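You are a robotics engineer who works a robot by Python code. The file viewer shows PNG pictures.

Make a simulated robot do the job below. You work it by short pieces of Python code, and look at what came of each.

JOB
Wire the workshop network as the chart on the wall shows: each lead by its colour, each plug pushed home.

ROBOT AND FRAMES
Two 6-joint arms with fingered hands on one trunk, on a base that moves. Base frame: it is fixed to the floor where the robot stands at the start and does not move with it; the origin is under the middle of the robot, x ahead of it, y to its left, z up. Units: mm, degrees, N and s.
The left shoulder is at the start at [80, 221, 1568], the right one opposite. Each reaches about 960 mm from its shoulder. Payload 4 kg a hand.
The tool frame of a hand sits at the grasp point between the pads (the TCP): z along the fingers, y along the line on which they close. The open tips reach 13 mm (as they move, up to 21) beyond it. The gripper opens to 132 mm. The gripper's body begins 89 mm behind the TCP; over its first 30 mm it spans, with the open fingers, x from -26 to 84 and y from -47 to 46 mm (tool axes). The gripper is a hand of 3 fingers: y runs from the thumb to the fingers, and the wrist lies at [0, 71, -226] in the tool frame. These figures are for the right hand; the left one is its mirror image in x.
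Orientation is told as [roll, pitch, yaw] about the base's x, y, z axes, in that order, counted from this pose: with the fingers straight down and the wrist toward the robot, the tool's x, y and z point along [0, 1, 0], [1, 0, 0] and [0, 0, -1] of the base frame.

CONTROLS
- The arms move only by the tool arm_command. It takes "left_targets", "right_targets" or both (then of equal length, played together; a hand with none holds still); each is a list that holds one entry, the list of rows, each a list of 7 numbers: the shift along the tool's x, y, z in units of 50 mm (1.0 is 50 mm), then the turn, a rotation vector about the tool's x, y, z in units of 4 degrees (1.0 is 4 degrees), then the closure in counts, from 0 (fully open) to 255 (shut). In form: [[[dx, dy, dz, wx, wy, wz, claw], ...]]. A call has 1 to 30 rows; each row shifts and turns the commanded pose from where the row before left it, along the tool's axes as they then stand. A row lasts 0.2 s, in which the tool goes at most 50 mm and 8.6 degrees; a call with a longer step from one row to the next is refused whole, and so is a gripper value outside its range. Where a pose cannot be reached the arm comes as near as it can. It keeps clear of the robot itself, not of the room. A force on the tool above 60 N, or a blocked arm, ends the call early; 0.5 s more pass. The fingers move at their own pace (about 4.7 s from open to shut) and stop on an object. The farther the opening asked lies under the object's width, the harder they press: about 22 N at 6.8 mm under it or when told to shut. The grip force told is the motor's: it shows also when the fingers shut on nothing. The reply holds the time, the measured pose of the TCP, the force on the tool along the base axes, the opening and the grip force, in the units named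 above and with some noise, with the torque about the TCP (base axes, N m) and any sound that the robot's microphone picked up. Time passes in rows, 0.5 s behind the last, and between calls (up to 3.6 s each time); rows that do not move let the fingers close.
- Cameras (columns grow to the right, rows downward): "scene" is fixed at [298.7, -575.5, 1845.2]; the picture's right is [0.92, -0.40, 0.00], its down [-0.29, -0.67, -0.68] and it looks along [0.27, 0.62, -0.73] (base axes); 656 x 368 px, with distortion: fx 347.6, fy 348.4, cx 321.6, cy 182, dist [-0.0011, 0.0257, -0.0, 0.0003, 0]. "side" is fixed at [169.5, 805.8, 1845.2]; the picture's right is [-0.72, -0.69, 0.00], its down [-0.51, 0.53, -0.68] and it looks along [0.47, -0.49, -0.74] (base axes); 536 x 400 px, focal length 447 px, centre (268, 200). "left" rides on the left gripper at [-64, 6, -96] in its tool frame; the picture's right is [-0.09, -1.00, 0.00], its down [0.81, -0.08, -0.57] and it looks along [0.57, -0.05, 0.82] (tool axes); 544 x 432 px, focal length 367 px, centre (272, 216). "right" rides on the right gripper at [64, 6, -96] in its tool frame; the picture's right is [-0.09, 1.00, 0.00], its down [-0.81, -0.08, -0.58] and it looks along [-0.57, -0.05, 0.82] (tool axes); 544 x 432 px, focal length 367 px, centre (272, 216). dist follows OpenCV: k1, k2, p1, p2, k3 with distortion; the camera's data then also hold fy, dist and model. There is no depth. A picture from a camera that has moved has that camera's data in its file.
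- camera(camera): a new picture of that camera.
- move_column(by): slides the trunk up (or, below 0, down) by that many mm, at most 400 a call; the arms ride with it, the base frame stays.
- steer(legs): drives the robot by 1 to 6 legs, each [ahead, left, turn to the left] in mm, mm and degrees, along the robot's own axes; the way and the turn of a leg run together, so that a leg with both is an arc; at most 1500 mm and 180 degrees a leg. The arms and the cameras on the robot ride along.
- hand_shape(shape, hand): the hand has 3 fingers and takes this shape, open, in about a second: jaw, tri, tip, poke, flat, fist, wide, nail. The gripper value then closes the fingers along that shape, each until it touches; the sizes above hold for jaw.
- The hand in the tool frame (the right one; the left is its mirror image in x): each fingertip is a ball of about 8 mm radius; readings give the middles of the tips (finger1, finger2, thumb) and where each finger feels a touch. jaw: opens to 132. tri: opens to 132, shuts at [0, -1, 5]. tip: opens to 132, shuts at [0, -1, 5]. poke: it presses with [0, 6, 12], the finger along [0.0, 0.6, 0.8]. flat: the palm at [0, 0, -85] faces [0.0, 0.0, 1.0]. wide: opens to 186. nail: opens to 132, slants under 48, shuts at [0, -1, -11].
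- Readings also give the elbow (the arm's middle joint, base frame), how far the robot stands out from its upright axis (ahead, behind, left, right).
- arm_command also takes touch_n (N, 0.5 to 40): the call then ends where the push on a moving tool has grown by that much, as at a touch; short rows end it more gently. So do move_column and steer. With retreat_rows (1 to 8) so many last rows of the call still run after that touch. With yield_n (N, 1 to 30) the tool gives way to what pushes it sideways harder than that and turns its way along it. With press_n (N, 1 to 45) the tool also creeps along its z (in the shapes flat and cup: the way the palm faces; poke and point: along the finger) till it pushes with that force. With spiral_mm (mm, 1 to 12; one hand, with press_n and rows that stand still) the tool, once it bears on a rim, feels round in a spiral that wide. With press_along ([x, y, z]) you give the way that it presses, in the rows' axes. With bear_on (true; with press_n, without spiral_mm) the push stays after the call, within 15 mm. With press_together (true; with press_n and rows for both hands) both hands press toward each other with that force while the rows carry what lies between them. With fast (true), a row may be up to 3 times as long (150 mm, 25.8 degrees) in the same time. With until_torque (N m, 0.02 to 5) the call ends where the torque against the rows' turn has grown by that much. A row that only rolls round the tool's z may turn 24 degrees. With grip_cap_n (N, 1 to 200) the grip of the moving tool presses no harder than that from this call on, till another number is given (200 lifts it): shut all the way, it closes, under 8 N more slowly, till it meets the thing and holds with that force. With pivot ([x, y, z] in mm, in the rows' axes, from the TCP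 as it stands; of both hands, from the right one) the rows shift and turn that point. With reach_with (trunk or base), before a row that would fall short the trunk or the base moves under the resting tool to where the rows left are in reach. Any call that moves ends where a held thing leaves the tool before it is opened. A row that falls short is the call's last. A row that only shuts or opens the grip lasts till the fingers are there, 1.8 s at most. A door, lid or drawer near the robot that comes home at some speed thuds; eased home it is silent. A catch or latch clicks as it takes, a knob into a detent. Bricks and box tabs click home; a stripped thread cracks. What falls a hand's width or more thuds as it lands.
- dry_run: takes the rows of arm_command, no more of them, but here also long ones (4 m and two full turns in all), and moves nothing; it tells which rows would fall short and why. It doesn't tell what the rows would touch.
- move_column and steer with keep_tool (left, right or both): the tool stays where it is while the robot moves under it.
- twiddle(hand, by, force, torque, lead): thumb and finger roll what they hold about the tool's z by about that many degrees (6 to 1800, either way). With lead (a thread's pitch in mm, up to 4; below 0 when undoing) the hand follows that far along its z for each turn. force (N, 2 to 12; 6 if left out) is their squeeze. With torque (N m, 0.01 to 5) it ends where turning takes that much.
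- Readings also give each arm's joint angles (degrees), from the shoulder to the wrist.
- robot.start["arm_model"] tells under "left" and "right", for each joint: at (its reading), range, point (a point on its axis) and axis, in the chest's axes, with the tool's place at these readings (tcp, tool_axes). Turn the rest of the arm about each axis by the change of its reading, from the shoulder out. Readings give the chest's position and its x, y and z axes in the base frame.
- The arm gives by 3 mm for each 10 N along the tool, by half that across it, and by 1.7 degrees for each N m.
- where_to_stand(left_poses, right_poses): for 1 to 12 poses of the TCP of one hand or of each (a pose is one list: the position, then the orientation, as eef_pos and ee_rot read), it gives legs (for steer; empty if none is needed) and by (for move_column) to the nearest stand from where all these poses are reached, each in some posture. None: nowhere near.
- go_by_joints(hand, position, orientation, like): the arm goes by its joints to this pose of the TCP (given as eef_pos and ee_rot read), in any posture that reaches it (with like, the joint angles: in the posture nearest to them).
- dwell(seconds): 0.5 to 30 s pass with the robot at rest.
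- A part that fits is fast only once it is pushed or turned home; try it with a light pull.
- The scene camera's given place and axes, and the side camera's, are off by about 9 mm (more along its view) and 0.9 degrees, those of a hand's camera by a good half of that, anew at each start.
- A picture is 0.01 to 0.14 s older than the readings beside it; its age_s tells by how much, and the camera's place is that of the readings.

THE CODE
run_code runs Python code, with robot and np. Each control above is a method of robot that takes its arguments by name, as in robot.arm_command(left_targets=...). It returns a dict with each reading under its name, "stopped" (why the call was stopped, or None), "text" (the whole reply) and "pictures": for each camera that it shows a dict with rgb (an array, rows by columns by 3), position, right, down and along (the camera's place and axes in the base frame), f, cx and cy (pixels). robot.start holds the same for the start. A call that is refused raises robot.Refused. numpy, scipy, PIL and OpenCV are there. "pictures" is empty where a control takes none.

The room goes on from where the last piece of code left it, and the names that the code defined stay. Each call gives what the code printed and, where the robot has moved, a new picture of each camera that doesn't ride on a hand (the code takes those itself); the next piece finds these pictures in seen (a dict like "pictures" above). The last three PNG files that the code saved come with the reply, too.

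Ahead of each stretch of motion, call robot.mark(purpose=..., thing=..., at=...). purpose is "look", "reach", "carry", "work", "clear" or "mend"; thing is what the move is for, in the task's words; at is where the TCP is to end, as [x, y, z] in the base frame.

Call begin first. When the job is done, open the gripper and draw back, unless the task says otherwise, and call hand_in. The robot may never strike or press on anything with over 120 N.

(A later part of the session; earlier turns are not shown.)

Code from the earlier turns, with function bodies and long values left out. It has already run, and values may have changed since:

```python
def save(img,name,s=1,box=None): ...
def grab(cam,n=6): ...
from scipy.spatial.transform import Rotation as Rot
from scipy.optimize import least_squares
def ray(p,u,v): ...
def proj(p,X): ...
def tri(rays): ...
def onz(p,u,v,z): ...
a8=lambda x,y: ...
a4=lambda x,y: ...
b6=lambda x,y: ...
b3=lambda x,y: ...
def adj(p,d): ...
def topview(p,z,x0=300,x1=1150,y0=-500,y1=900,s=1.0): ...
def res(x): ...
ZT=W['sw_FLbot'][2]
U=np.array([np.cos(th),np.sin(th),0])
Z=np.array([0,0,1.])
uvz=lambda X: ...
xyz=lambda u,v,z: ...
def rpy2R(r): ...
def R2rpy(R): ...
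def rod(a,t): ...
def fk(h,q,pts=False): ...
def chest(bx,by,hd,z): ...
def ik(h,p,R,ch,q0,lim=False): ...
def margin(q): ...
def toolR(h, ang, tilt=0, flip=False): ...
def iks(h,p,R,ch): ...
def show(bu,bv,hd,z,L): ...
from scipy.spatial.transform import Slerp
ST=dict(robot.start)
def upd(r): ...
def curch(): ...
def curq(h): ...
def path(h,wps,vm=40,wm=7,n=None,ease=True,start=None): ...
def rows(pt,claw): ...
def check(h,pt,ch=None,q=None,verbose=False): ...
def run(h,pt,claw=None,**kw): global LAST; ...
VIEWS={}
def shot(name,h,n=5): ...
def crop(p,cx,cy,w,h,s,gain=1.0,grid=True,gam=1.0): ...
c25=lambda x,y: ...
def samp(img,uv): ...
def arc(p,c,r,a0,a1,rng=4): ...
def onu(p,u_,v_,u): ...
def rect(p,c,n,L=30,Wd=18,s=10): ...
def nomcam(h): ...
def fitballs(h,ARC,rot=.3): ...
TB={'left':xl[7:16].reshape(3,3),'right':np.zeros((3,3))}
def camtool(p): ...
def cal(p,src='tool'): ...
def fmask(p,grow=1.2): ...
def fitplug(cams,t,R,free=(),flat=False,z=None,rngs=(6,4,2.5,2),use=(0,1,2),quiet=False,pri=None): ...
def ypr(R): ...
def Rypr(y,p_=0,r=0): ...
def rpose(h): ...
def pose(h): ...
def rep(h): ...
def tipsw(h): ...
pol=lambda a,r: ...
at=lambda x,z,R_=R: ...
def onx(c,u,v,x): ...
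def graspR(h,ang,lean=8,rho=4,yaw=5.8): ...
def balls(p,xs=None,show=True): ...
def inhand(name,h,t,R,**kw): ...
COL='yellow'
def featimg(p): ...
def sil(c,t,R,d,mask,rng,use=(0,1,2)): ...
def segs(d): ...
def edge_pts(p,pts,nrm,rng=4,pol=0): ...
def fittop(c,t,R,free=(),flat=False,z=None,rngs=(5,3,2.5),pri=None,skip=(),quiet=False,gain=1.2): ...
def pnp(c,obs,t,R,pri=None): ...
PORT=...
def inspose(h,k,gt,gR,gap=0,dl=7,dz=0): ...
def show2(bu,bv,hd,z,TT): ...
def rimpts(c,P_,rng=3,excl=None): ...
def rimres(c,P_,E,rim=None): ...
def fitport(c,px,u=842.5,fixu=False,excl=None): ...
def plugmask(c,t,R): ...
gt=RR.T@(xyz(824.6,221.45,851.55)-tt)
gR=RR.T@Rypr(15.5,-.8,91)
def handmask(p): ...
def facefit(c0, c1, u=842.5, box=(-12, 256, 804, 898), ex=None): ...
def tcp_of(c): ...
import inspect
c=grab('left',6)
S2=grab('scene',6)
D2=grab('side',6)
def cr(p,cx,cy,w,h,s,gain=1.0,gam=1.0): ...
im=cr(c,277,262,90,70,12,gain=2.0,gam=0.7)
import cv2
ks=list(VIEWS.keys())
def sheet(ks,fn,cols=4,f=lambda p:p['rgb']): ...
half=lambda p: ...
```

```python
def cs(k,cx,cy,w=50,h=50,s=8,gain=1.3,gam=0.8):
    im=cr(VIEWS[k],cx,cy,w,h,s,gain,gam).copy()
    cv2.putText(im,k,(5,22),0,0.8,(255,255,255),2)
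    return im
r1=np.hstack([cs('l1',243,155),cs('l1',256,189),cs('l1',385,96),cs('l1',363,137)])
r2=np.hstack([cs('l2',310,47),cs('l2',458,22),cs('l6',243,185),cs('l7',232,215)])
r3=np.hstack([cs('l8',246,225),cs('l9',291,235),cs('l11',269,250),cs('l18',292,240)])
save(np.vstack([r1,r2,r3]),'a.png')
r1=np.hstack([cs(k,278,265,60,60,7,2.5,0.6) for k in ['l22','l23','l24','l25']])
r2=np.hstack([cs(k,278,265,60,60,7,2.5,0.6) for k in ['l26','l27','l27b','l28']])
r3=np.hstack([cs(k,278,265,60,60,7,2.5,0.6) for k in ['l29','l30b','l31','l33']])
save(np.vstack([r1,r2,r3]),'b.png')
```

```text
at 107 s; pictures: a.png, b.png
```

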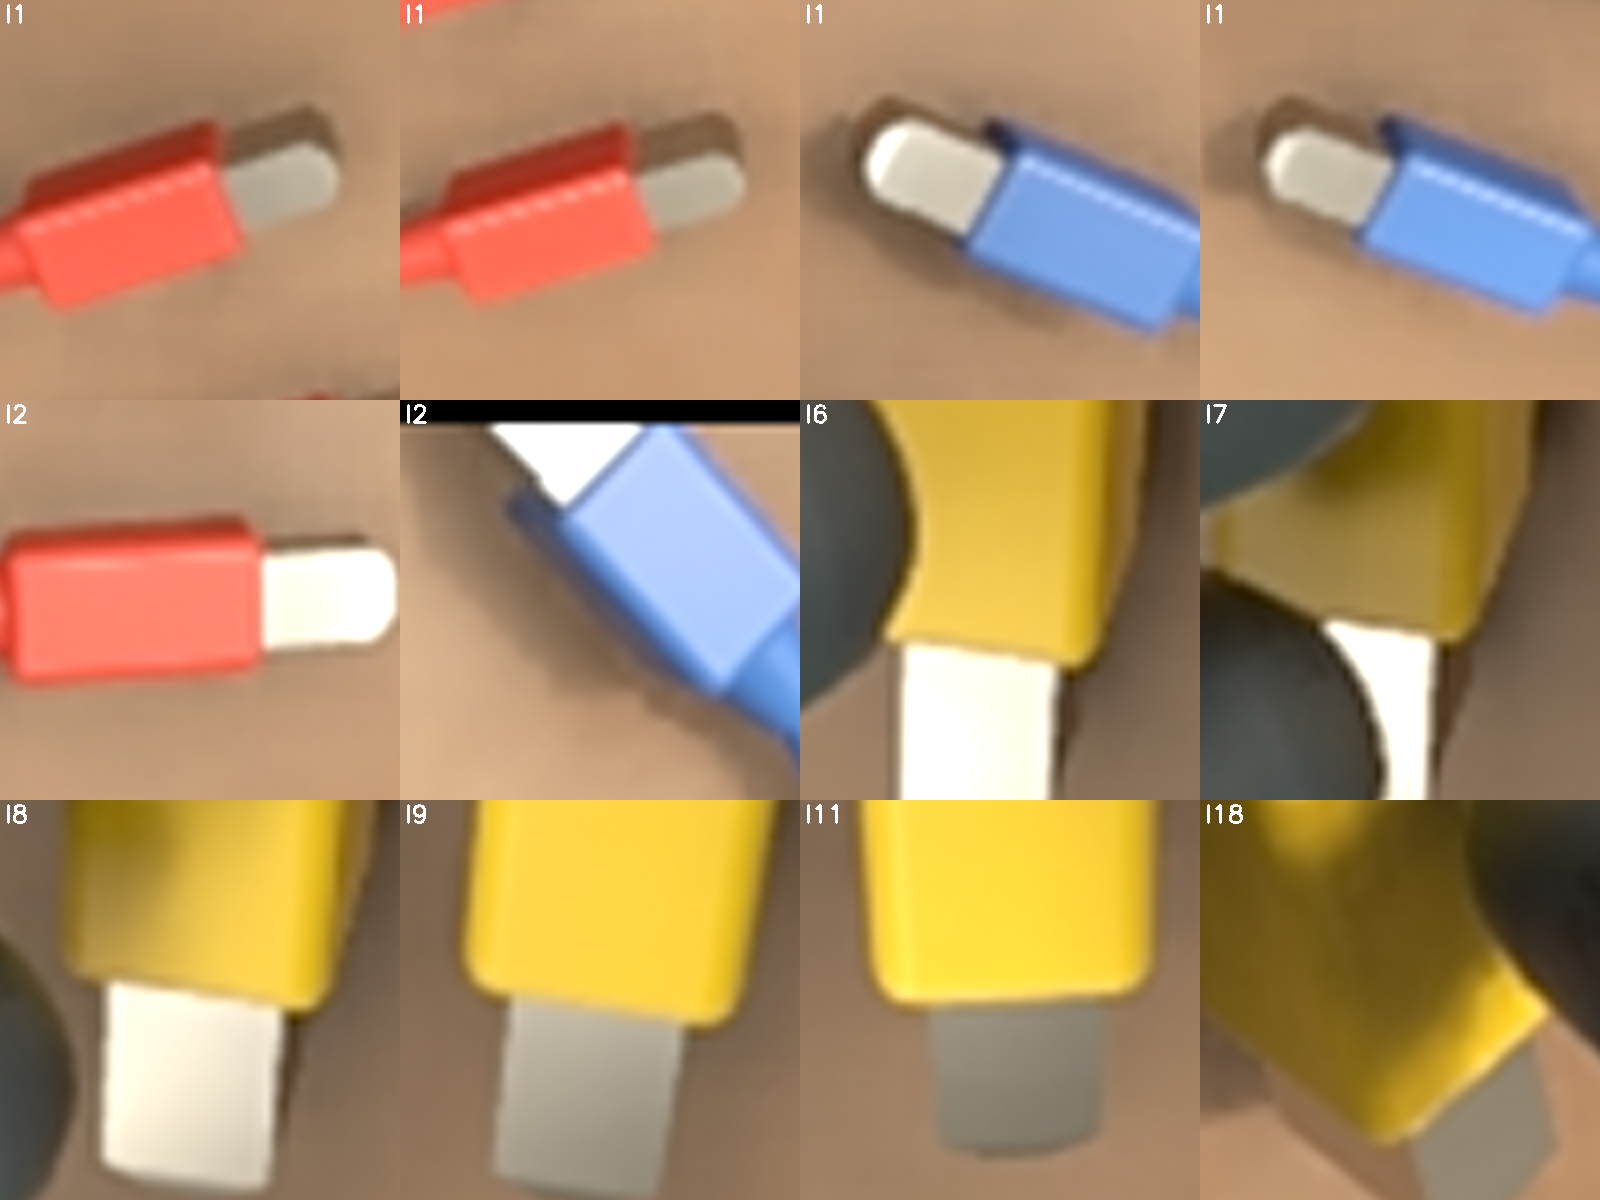

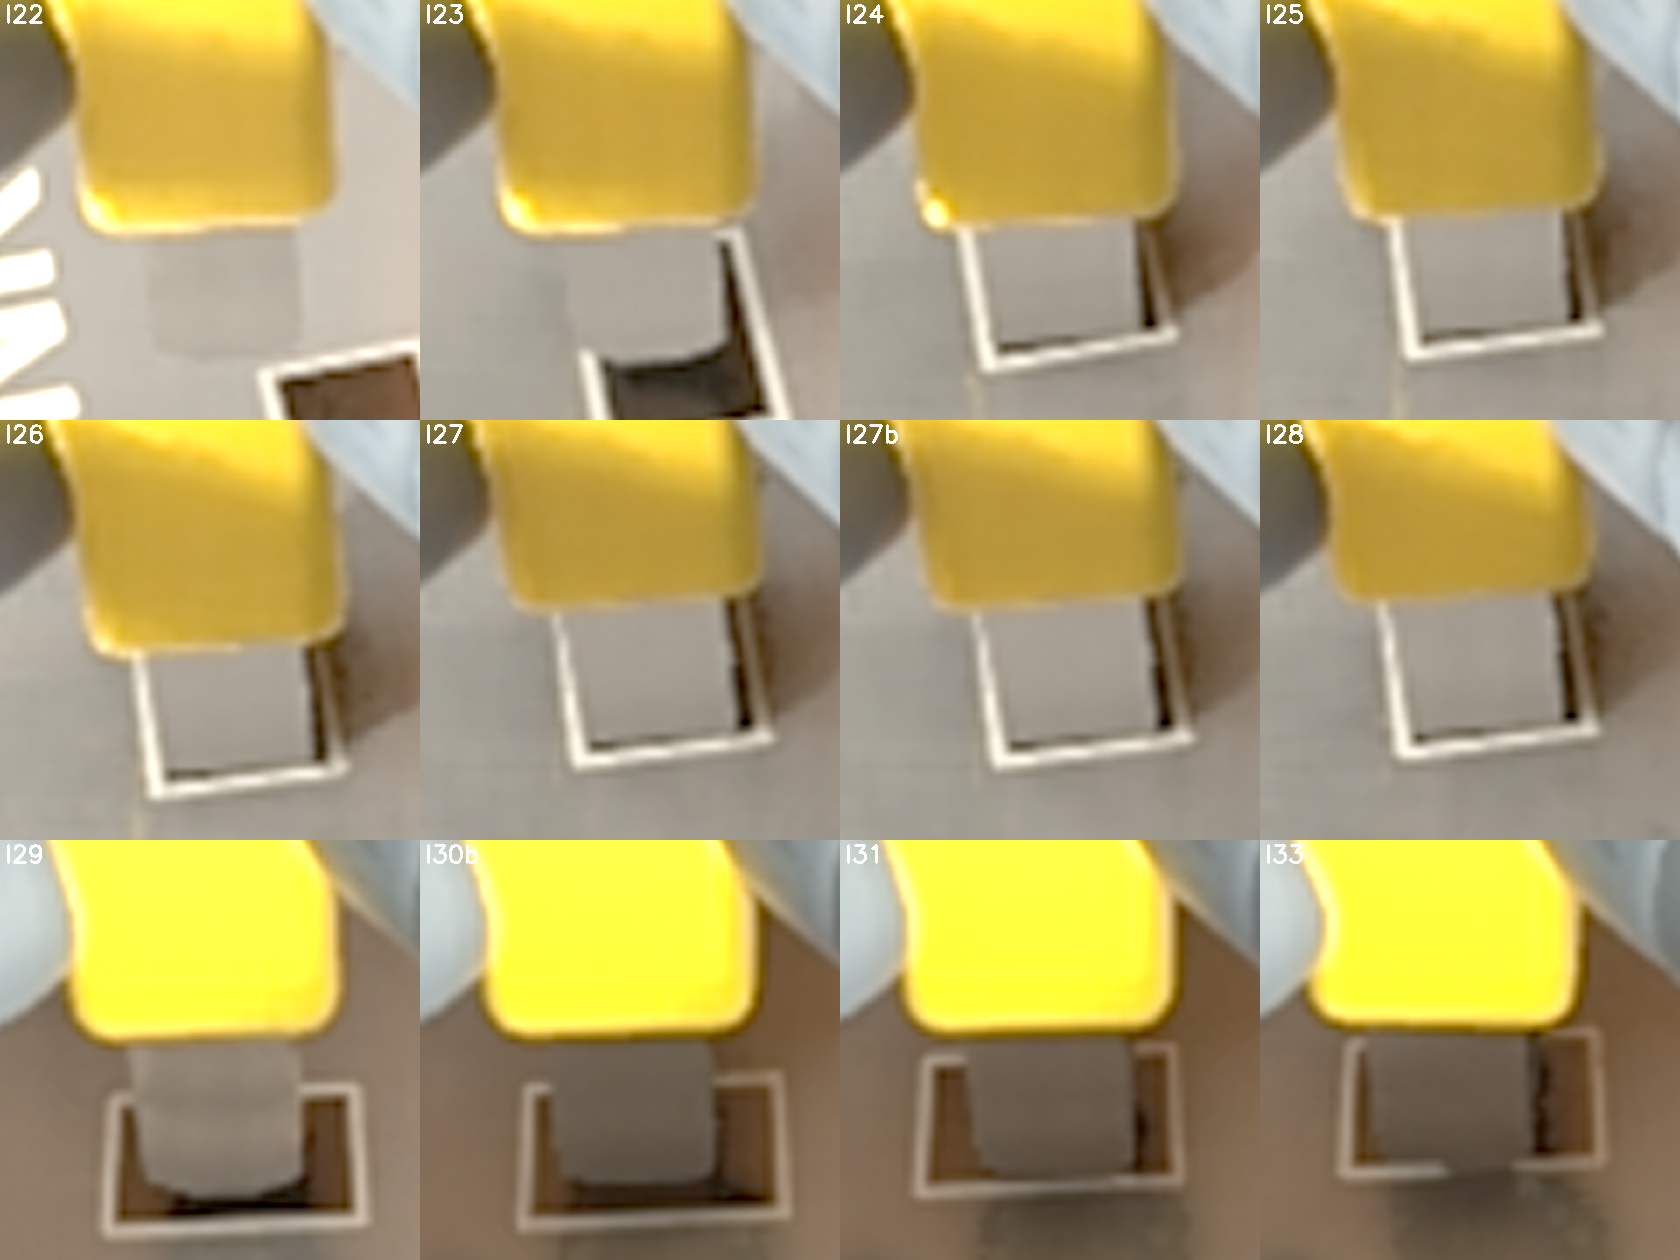

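```python
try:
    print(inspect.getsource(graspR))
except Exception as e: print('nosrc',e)
np.set_printoptions(precision=3,suppress=True)
Rp=Rypr(15.7,0,90)
print('plug R',Rp)
for rho in (0,12,-12):
    R=graspR('left',15.7,10,rho,8)
    print(rho,'\n',R,'\n plug in tool\n',R.T@Rp)
print(pose('left'),rpose('left'))
print(tipsw('left'))
import dis
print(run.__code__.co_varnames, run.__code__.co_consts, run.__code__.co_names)
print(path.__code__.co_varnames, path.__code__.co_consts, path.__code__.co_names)
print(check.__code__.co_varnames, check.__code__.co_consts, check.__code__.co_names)
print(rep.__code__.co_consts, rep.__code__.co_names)
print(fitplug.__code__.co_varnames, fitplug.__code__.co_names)
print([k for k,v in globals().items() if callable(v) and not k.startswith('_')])
```

```text
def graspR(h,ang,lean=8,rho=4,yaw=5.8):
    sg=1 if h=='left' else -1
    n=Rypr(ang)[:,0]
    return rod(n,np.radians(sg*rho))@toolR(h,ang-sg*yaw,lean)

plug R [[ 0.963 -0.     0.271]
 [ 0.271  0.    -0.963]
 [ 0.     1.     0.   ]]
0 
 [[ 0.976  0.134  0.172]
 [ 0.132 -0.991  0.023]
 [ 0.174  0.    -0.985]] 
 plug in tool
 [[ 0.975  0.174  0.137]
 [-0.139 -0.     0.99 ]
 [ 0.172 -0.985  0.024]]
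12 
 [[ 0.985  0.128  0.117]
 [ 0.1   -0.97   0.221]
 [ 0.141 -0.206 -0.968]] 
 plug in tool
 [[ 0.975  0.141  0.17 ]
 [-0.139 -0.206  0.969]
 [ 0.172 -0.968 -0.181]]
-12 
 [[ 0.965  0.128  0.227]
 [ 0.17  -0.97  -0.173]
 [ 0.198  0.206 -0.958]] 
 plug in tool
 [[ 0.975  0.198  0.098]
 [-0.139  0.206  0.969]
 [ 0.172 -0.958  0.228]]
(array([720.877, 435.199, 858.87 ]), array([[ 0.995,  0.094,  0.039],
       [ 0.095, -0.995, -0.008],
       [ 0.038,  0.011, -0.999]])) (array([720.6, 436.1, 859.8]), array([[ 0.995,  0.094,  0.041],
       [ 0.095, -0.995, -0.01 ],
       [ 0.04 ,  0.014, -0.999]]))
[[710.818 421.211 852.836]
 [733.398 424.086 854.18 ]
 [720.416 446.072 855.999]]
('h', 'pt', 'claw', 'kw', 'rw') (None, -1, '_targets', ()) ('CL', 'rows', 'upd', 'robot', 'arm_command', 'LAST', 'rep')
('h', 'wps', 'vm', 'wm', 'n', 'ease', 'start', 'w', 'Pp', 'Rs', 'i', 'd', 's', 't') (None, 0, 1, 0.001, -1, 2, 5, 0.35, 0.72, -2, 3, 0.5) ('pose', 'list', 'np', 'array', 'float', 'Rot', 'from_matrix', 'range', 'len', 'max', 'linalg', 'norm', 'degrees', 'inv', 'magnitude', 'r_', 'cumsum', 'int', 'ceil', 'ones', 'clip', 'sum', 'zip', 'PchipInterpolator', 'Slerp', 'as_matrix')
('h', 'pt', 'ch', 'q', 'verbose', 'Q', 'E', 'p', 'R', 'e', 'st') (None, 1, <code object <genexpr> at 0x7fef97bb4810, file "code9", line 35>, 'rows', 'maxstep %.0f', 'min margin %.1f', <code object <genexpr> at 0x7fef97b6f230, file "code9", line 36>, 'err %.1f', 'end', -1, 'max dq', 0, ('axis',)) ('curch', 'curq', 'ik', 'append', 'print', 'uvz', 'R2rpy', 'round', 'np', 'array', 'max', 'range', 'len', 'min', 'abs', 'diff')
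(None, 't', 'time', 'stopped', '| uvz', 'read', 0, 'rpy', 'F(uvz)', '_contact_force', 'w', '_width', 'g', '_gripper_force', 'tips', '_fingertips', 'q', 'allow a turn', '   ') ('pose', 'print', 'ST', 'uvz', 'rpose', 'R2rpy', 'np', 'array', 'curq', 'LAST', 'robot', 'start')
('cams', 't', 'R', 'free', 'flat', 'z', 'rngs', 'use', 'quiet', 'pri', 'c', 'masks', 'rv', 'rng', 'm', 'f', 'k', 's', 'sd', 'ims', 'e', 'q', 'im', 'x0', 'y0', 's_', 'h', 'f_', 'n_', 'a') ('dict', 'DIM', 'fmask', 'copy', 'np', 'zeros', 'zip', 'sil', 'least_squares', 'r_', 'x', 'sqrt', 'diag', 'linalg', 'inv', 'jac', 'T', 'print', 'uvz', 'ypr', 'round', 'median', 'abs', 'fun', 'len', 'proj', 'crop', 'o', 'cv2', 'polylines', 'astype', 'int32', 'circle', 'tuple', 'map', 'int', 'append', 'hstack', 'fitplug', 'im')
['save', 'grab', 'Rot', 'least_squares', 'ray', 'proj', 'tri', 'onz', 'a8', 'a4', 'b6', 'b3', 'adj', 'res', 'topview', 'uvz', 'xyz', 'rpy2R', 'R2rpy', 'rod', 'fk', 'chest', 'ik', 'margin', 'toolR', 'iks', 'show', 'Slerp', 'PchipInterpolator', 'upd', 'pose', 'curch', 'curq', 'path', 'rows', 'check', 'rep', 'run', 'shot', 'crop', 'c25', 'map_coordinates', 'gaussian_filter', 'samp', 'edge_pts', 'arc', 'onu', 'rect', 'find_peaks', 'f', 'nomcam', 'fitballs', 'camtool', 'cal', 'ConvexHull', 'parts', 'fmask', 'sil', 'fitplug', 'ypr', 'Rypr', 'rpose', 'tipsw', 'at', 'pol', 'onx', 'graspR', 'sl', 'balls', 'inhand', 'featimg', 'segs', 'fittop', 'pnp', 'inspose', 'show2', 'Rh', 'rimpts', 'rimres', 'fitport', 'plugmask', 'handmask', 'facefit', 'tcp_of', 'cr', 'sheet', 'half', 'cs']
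at 107 s; pictures: none, as the robot has not moved
```

```python
print(ZT,COL)
p=shot('l34','left',8);c=cal(p,'cam');tt,RR=camtool(p)
t,R,d=fitplug([c],tt+RR@gt,RR@gR)
gt1,gR1=RR.T@(t-tt),RR.T@R
print(gt1,gR1)
t2,R2,d=fittop(c,t,R,skip=(3,))
print(RR.T@(t2-tt),RR.T@R2)
save(fitplug.im,'a.png');save(fittop.im,'b.png')
ch=curch()
for (u,v,ang) in [(780,222,15.7),(760,222,0),(760,222,30),(760,180,15.7),(760,260,15.7),(720,222,15.7),(760,222,45)]:
    out=[]
    for Rg in (Rypr(ang,0,90)@gR1.T, graspR('left',ang,10,12,8)):
        pg=xyz(u,v,817.5)-20*Rypr(ang)[:,0]
        q,e=ik('left',pg,Rg,ch,curq('left'));out.append((np.round(q).astype(int).tolist(),int(margin(q))))
    print(u,v,ang,out)
```

```text
799.1626508423183 yellow
plug uvz [829.448 222.117 851.247] ypr [13.708 -0.555 99.145] {} med res 0.31 px n 110 sd [0.321 0.058 0.356 0.635 0.352 0.14 ]
[17.428 -1.498  8.283] [[ 0.989  0.051  0.137]
 [-0.144  0.17   0.975]
 [ 0.027 -0.984  0.176]]
plug uvz [825.177 222.431 855.481] ypr [11.887  4.602 88.4  ] {} res 0.67 sd [0.825 0.269 0.832 1.923 0.909 0.696]
[13.336 -0.996  3.894] [[ 0.987  0.115  0.115]
 [-0.113 -0.025  0.993]
 [ 0.117 -0.993 -0.012]]
780 222 15.7 [([-5, 11, 105, -32, -108, -105], 6), ([-16, 8, 104, -54, -103, -97], 11)]
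760 222 0 [([-4, 8, 110, -28, -102, -119], 13), ([-15, 0, 113, -49, -92, -108], 23)]
760 222 30 [([-6, 10, 107, -34, -116, -92], -1), ([-18, 9, 102, -57, -115, -88], 0)]
760 180 15.7 [([-11, 9, 107, -33, -112, -100], 3), ([-23, 7, 105, -56, -108, -94], 6)]
760 260 15.7 [([0, 8, 109, -31, -107, -109], 8), ([-12, 3, 109, -53, -100, -101], 14)]
720 222 15.7 [([-6, 3, 115, -32, -111, -105], 4), ([-19, -1, 114, -55, -106, -97], 8)]
760 222 45 [([-7, 11, 104, -34, -124, -78], -8), ([-17, 14, 95, -57, -125, -78], -10)]
at 107 s; pictures: a.png, b.png
```

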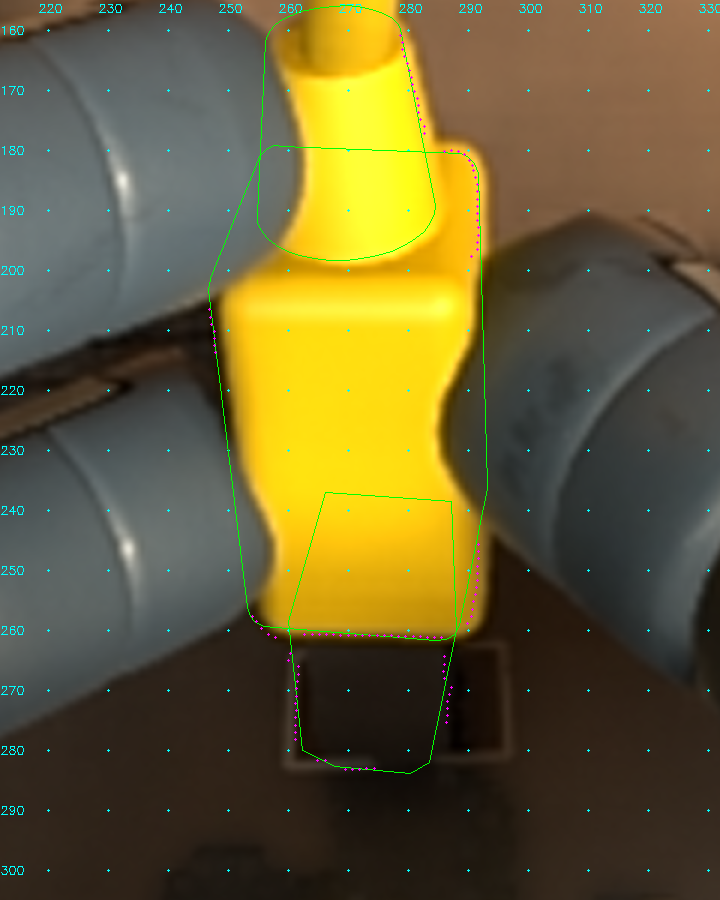

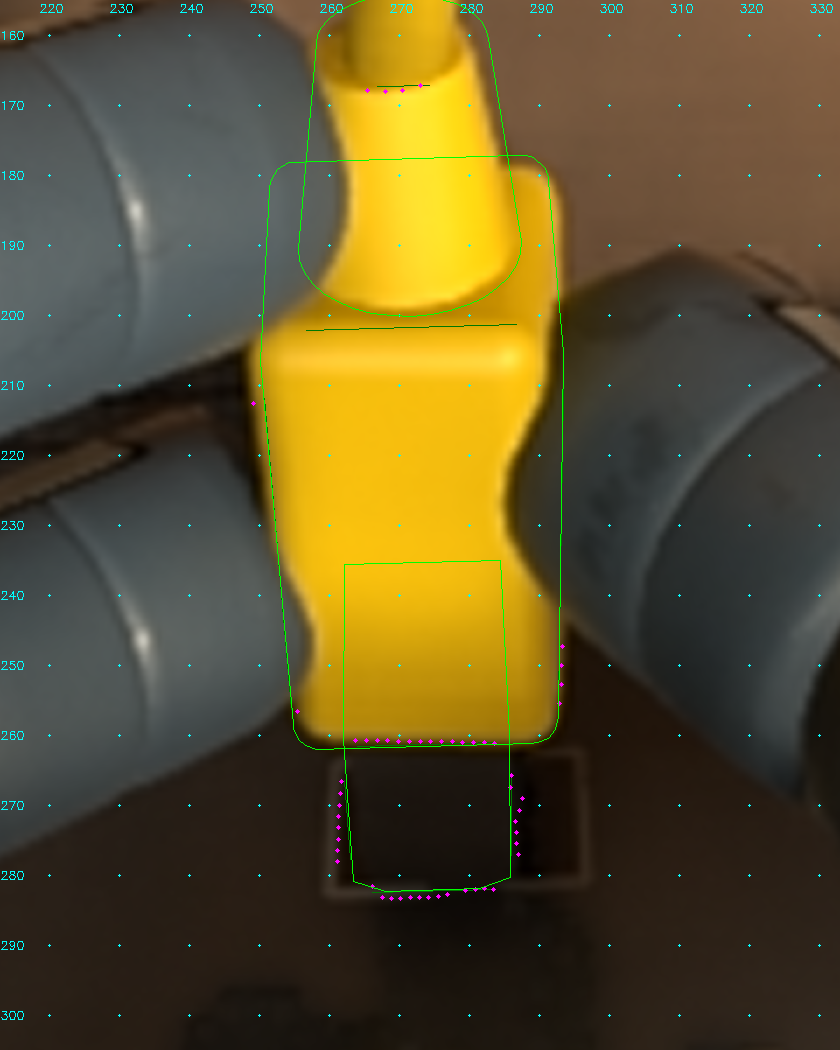

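```python
ZTAB=802.5
h='left'
gt1=np.array([15.8,-1.4,6.3]); gR1=Rot.from_matrix(np.array([[.988,.07,.135],[-.136,.01,.99],[.068,-.997,.02]])).as_matrix()
ang=4.0
Rp=Rypr(ang,0,90);R1=Rp@gR1.T
tp=xyz(770,235,ZTAB+7.05)
p1=tp-R1@gt1
tips=np.array(ST['left_fingertips'])+TB[h]
low=(p1+tips@R1.T)[:,2].min()-8-ZTAB
print('finger clearance',low)
p1[2]+=max(0,0.8-low)
p0,R0=pose(h)
pt=path(h,[(p0-22*U-2*Z,R0),(p1+10*Z+4*U,R1),(p1,R1)],vm=16,wm=5)
check(h,pt)
robot.mark(purpose='mend',thing='yellow plug: set down to grip it anew',at=p1.tolist())
run(h,pt,[255]*(len(pt)-1),grip_cap_n=8)
print(tipsw(h)[:,2]-ZTAB)
```

```text
finger clearance -2.1637821368947243
left rows 7 maxstep 16 min margin 5.4 err 0.0 end [  -7.    7.  108.  -38.  -99. -113.] max dq [1. 3. 3. 2. 4. 2.]
t 108.6 stopped None | uvz [755.487 238.347 818.107] read [755.552 238.963 817.3  ] rpy [  4.058  -0.655 -93.537] F(uvz) [-0.77   0.216 -0.7  ] w 9.2 g 7.9 tips [[-11.8, 13.1, 6.2], [12.6, 12.5, 6.4], [-0.4, -11.7, 3.2]] q [  -7.     7.1  109.   -37.9  -99.7 -113. ]
    left_touch [[-10.9, 6.8, 5.9], [10.8, 6.1, 5.0], [0.9, -5.1, 4.0]]
[ 9.209  9.797 12.271]
at 109 s; pictures: scene, side
```

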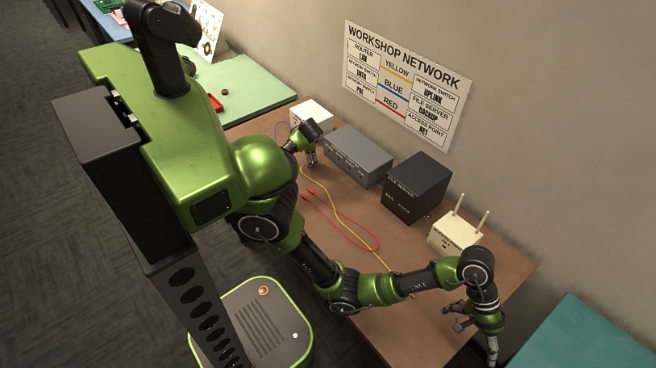

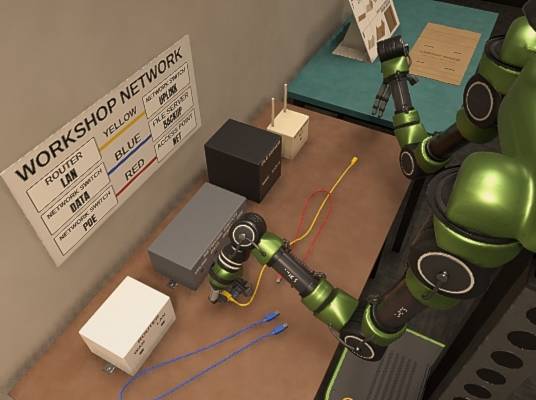

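```python
def grasp_pose(h,t,ang,lean=10,rho=12,yaw=8,back=8.5,hz=8.2,ztab=None):
    """TCP pose for a plug on edge whose body front is at t"""
    ztab=ZTAB if ztab is None else ztab
    sg=1 if h=='left' else -1
    R=graspR(h,ang,lean,rho,yaw);n=Rypr(ang)[:,0];s=np.cross(Z,n)
    ff=R@[sg*12,12.3,5.2];rf=R@[-sg*12,12.3,5.2];th=R@[0,-13,4]
    p=t-(back+ff@n)*n-((ff+th)/2@s)*s
    p[2]=ztab+hz-rf[2]
    return p,R
p0,R0=pose(h)
tnow=p0+R0@gt1;a_now=ypr(R0@gR1)[0];print(uvz(tnow),a_now)
pg,Rg=grasp_pose(h,tnow,a_now)
print(uvz(pg))
pt=path(h,[(pg+3*Z,Rg)],vm=16,wm=6)
pt=[pt[0]]*3+pt
check(h,pt)
robot.mark(purpose='mend',thing='yellow plug: grip it anew at a slant',at=pg.tolist())
run(h,pt,202)
print(tipsw(h)[:,2]-ZTAB)
p=shot('l35','left',8);c=cal(p,'cam')
t0=tnow.copy();t0[2]=ZTAB+7.05
t,R,d=fitplug([c],t0,Rypr(a_now,0,90),flat=True,rngs=(10,8,6,4,2.5,2))
save(fitplug.im,'a.png');save(p['rgb'],'b.png',2)
```

```text
[771.23  234.273 812.926] 4.286408522660992
[752.199 237.961 819.964]
left rows 8 maxstep 2 min margin 15.4 err 0.0 end [ -13.    3.  111.  -50.  -94. -107.] max dq [2. 2. 1. 4. 2. 2.]
t 111.2 stopped None | uvz [752.333 239.547 822.248] read [751.184 238.944 821.8  ] rpy [  8.173  12.118 -94.208] F(uvz) [ 0.054  0.193 -0.5  ] w 27.7 g 0.0 tips [[-11.3, 22.2, 4.9], [12.5, 22.0, 4.8], [0.4, -23.0, 4.8]] q [ -13.5    2.2  111.8  -50.5  -93.9 -107.3]
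[ 9.291 11.754 19.965]
plug uvz [776.175 233.384 800.848] ypr [ 4.858 -0.001 90.   ] {} med res 0.90 px n 66 sd [0.509 0.172 0.575 0.02  0.02  0.24 ]
at 111 s; pictures: scene, side, a.png, b.png
```

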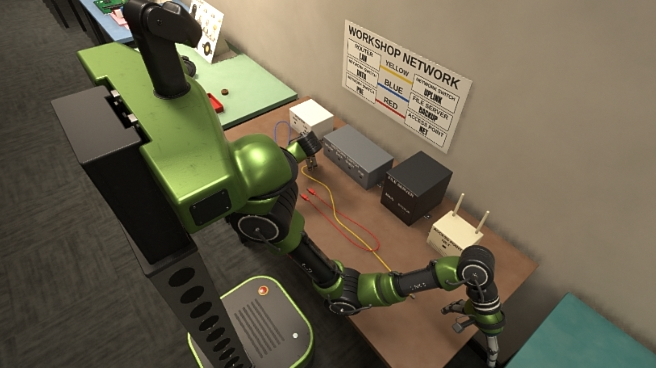

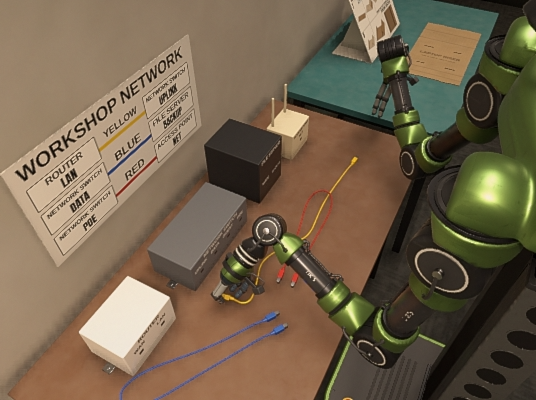

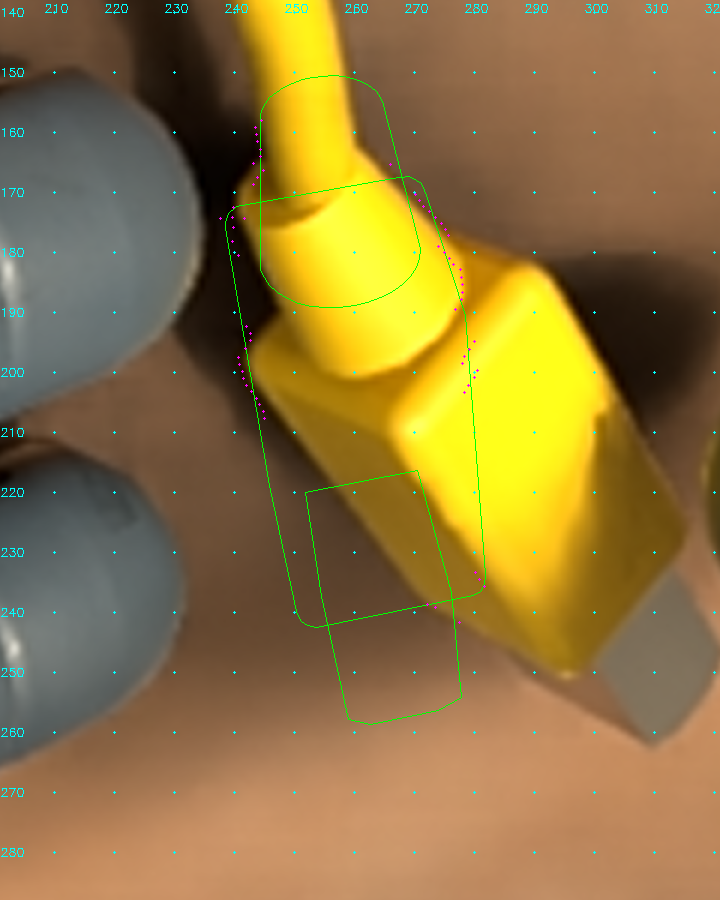

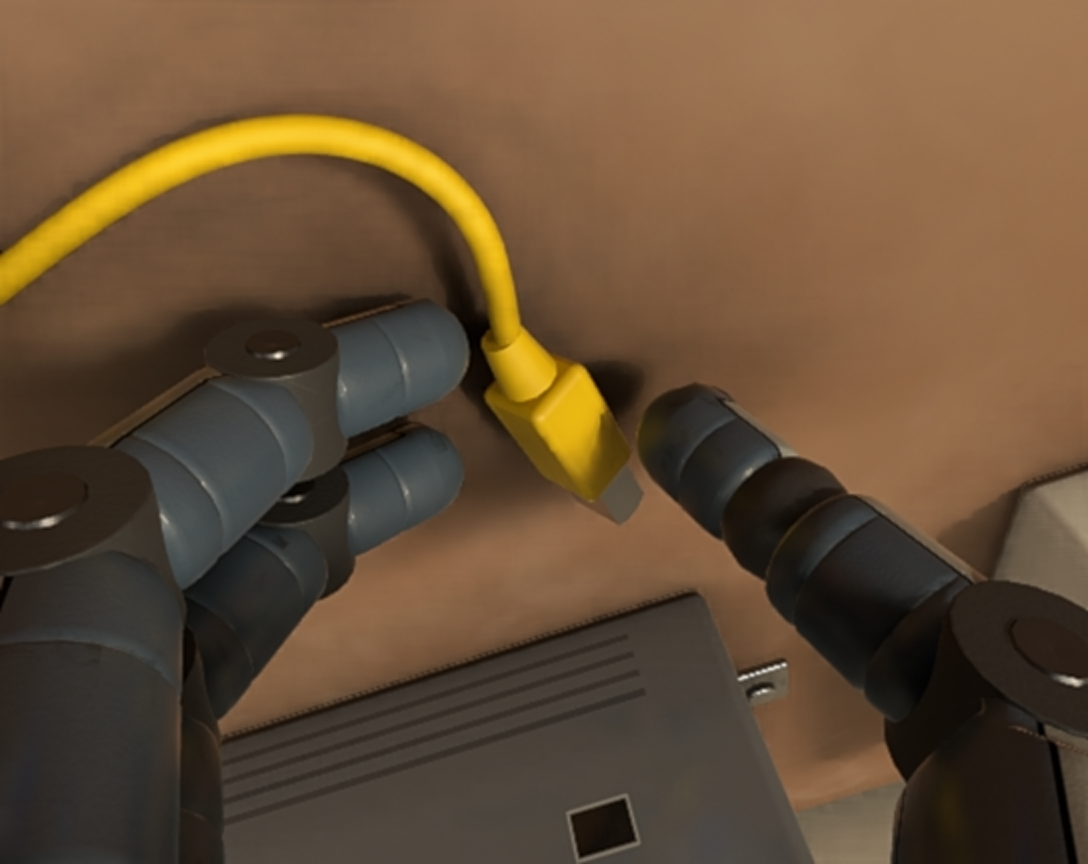

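```python
# corners picked in the picture (rounded box, inset 0.5)
L_,B_,A_=24.6,14.1,12.35
def corner(f,w,t_): return [(-.5 if f else -L_+.5),w*(B_/2-.5),t_*(A_/2-.5)]
X=np.array([corner(0,1,-1),corner(0,1,1),corner(0,-1,1),corner(1,1,-1),corner(1,1,1),corner(1,-1,1)])
px=np.array([[290.5,182.5],[266.5,209.5],[243,198.5],[315.3,226],[296,251],[272,239]])
s=least_squares(lambda x:(proj(c,x[:3]+X@Rypr(*x[3:]).T)-px).ravel(),np.r_[t0,15,0,60])
print(uvz(s.x[:3]),s.x[3:],s.fun)
t,R,d=fitplug([c],s.x[:3],Rypr(*s.x[3:]),rngs=(4,2.5,2))
save(fitplug.im,'a.png')
print((tipsw(h)-t)@R)
allc=np.array([corner(f,w,k) for f in(0,1) for w in(-1,1) for k in(-1,1)])
print((t+allc@R.T)[:,2])
```

```text
[773.18  244.075 811.074] [26.088 -2.145 54.597] [-0.862  0.646  1.036 -0.447 -0.901 -0.349  0.065  0.95   0.563 -0.205  0.106 -0.599]
plug uvz [771.183 244.092 812.639] ypr [26.586 -1.289 54.228] {} med res 0.26 px n 216 sd [0.213 0.065 0.179 0.254 0.3   0.094]
[[-38.617  -7.596  10.579]
 [-18.728 -13.293  21.935]
 [ -6.459  19.051  -9.38 ]]
[803.467 810.1   814.093 820.726 803.998 810.631 814.624 821.257]
at 111 s; pictures: a.png
```

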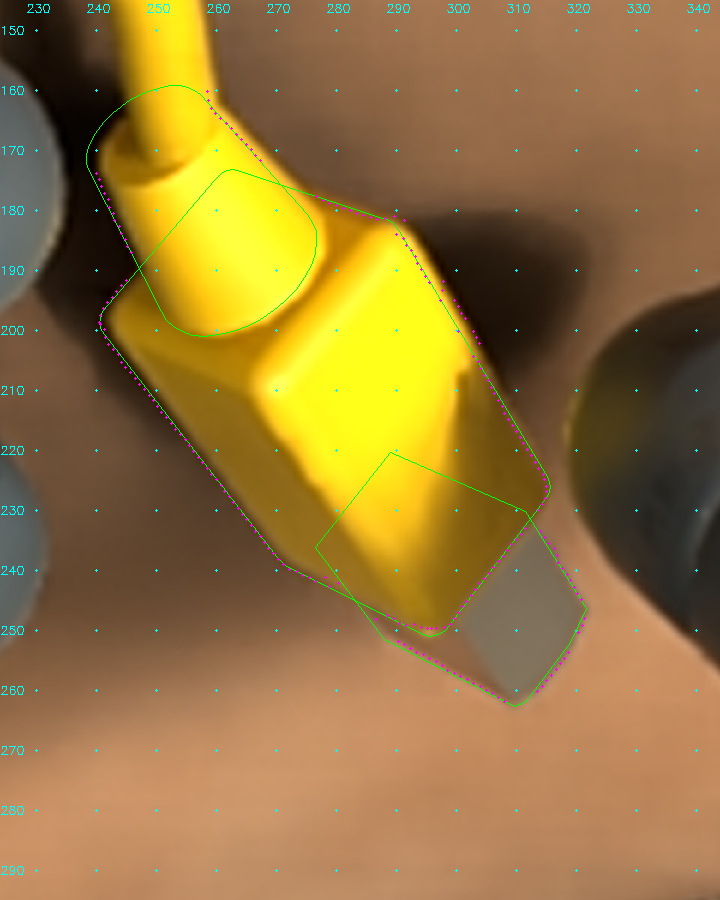

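```python
tP,RP=t.copy(),R.copy();aP=ypr(RP)[0]
ZT2=803.0
def boxd(P_,t,R):
    q=(P_-t)@R
    b=np.linalg.norm(np.maximum(np.abs(q-[-12.3,0,0])-[12.3,7.05,6.18],0),axis=-1)
    n=np.linalg.norm(np.maximum(np.abs(q-[6.6,0,0])-[6.7,5.8,4],0),axis=-1)
    cb=np.linalg.norm(np.c_[q[:,0]-np.clip(q[:,0],-45,-24),q[:,1:]],axis=-1)-2.75
    return np.minimum(np.minimum(b,n),cb)-8
Rg=graspR(h,aP,3.5,5.5,13)
n=Rypr(aP)[:,0];s_=np.cross(Z,n)
tc=np.array([[-12,15.6,5],[12,16,5],[0,-16.6,4.3]])
w=tc@Rg.T
pg=tP-(9+w[1]@n)*n-((w[1]+w[2])/2@s_)*s_;pg[2]=ZT2+8.1-w[0][2]
print(uvz(pg),(pg+w)[:,2]-ZT2,boxd(pg+w,tP,RP),(pg+w-tP)@RP)
pt=path(h,[(pg,Rg)],vm=16,wm=6)
to=np.array([[-12,22.1,5],[12,22.1,5],[0,-23,4.3]])
for p_,R_ in pt: print(boxd(p_+to@R_.T,tP,RP),(p_+to@R_.T)[:,2]-ZT2)
check(h,pt)
```

```text
[753.994 241.502 818.002] [ 8.1    9.005 12.274] [0.072 0.194 0.064] [[-32.278  -7.244   8.664]
 [ -9.012 -10.379  13.668]
 [-13.316  12.411 -12.204]]
[1.814 8.76  4.805] [ 8.101 11.437 19.915]
[2.292 8.605 4.79 ] [ 8.048 11.221 19.291]
[3.25  8.237 4.868] [ 7.943 10.757 18.023]
[4.52  7.62  5.181] [ 7.8   10.062 16.296]
[5.095 6.886 5.666] [ 7.656  9.309 14.615]
[4.661 6.291 6.082] [ 7.548  8.729 13.435]
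[4.467 5.984 6.297] [ 7.493  8.435 12.872]
left rows 6 maxstep 1 min margin 4.9 err 0.0 end [ -10.   11.  102.  -49. -110. -100.] max dq [1. 2. 2. 0. 4. 2.]
at 111 s; pictures: none, as the robot has not moved
```

```python
pg[2]+=0.3
pt=path(h,[(pg,Rg)],vm=16,wm=6)
pt=pt+[pt[-1]]*3
run(h,pt,[202]*5+[255]*4,grip_cap_n=6)
print(tipsw(h)[:,2]-ZT2)
t,R,B,gt,gR=inhand('l36',h,tP,RP)
print(gt,gR)
save(fitplug.im,'a.png')
```

```text
t 113.6 stopped None | uvz [753.415 240.422 819.087] read [753.719 240.205 817.6  ] rpy [  2.217   5.246 -76.58 ] F(uvz) [-0.03   0.632 -1.   ] w 12.9 g 6.3 tips [[-12.3, 13.7, 5.1], [12.1, 13.3, 5.2], [0.2, -14.0, 2.7]] q [ -10.5   10.8  103.1  -49.  -110.4 -100.4]
    left_mean force [0.41, -0.19, 0.44]
    left_touch [[-11.8, 7.9, 6.9], [10.1, 8.1, 7.4], [1.2, -6.8, 5.6]]
    right_mean force [-0.19, 0.06, 0.11]
[ 9.768  9.692 14.703]
plug uvz [771.478 241.779 812.463] ypr [22.386 -2.726 61.2  ] {} med res 0.20 px n 132 sd [0.226 0.105 0.25  0.372 0.319 0.078]
balls tool [-11.8    13.845   4.728  12.1    12.868   5.238  -0.3   -13.024   4.672] 
balls in plug frame (x,wide,thin) [-31.595  -3.608  10.098  -7.842  -5.508  12.25  -15.96   10.181 -10.387]
[17.719 -1.461  7.477] [[ 0.987 -0.084  0.135]
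 [-0.159 -0.547  0.822]
 [ 0.005 -0.833 -0.554]]
at 114 s; pictures: scene, side, a.png
```

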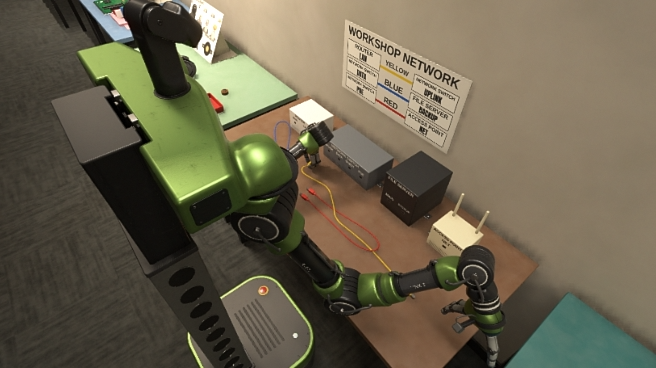

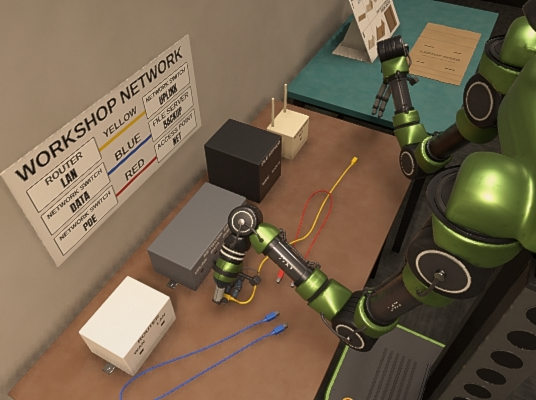

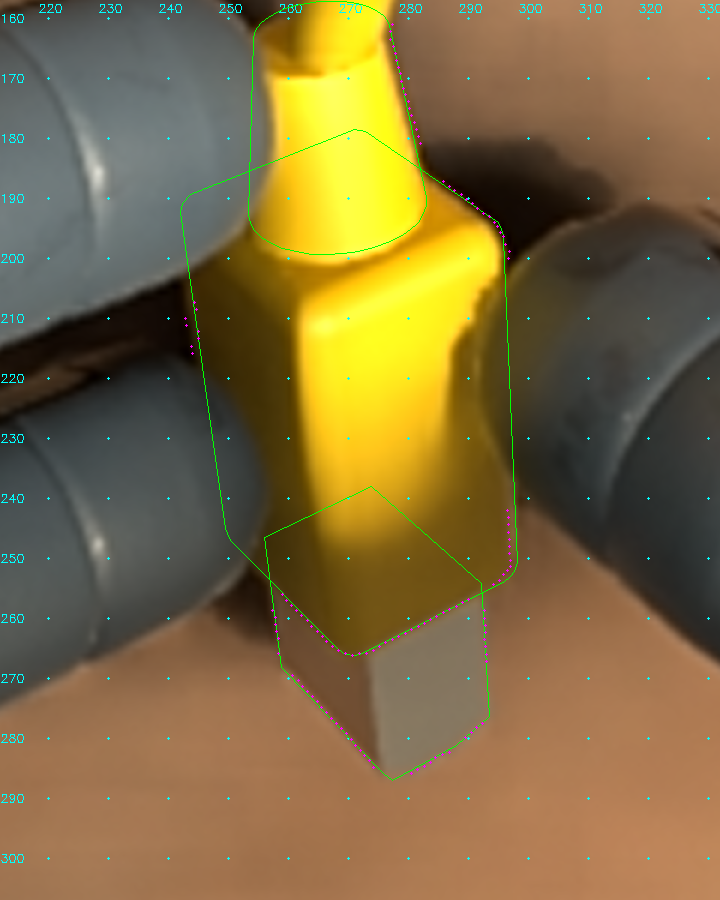

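```python
p1,R1=inspose(h,'UPLINK',gt,gR,gap=26,dl=0)
p0,R0=pose(h)
Rm=Slerp([0,1],Rot.from_matrix([R0,R1]))(0.3).as_matrix()
pt=path(h,[(p0+24*Z+8*U,Rm),(p1,R1)],vm=25,wm=7)
check(h,pt);print(uvz(p1),R2rpy(R1))
robot.mark(purpose='carry',thing='yellow plug to switch UPLINK',at=p1.tolist())
run(h,pt,255)
tt,RR=pose(h)
t,R,B,gt2,gR2=inhand('l37',h,tt+RR@gt,RR@gR)
print(gt2,gR2)
save(fitplug.im,'a.png');save(VIEWS['l37']['rgb'],'b.png',2)
```

```text
left rows 11 maxstep 9 min margin 2.7 err 0.0 end [  17.   20.   89.   19. -108. -107.] max dq [4. 1. 4. 8. 1. 2.]
[798.737 229.289 852.687] [ 13.744 -55.239 -90.532]
t 116.2 stopped None | uvz [799.069 229.611 851.555] read [797.913 229.652 853.4  ] rpy [ 13.973 -55.134 -90.81 ] F(uvz) [ 0.205  0.358 -0.1  ] w 11.7 g 4.3 tips [[-11.6, 12.7, 5.2], [12.6, 11.7, 5.5], [-0.8, -13.2, 3.0]] q [  17.5   19.5   90.6   18.9 -107.9 -107.3]
    left_touch [[-8.5, 7.8, 8.9], [10.4, 6.0, 6.3], [1.3, -6.7, 6.8]]
plug uvz [819.041 219.707 845.935] ypr [20.984 -1.81  26.028] {} med res 0.30 px n 117 sd [0.382 0.193 0.191 0.405 0.289 0.471]
balls tool [-11.8    12.243   4.208  12.1    11.946   4.893  -0.3   -12.393   2.728] 
balls in plug frame (x,wide,thin) [-32.988   9.005   9.792  -9.608   5.7    13.563 -17.016  11.997 -12.055]
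[19.781 -2.428 11.462] [[ 0.978 -0.111  0.174]
 [-0.186 -0.114  0.976]
 [-0.089 -0.987 -0.132]]
at 116 s; pictures: scene, side, a.png, b.png
```

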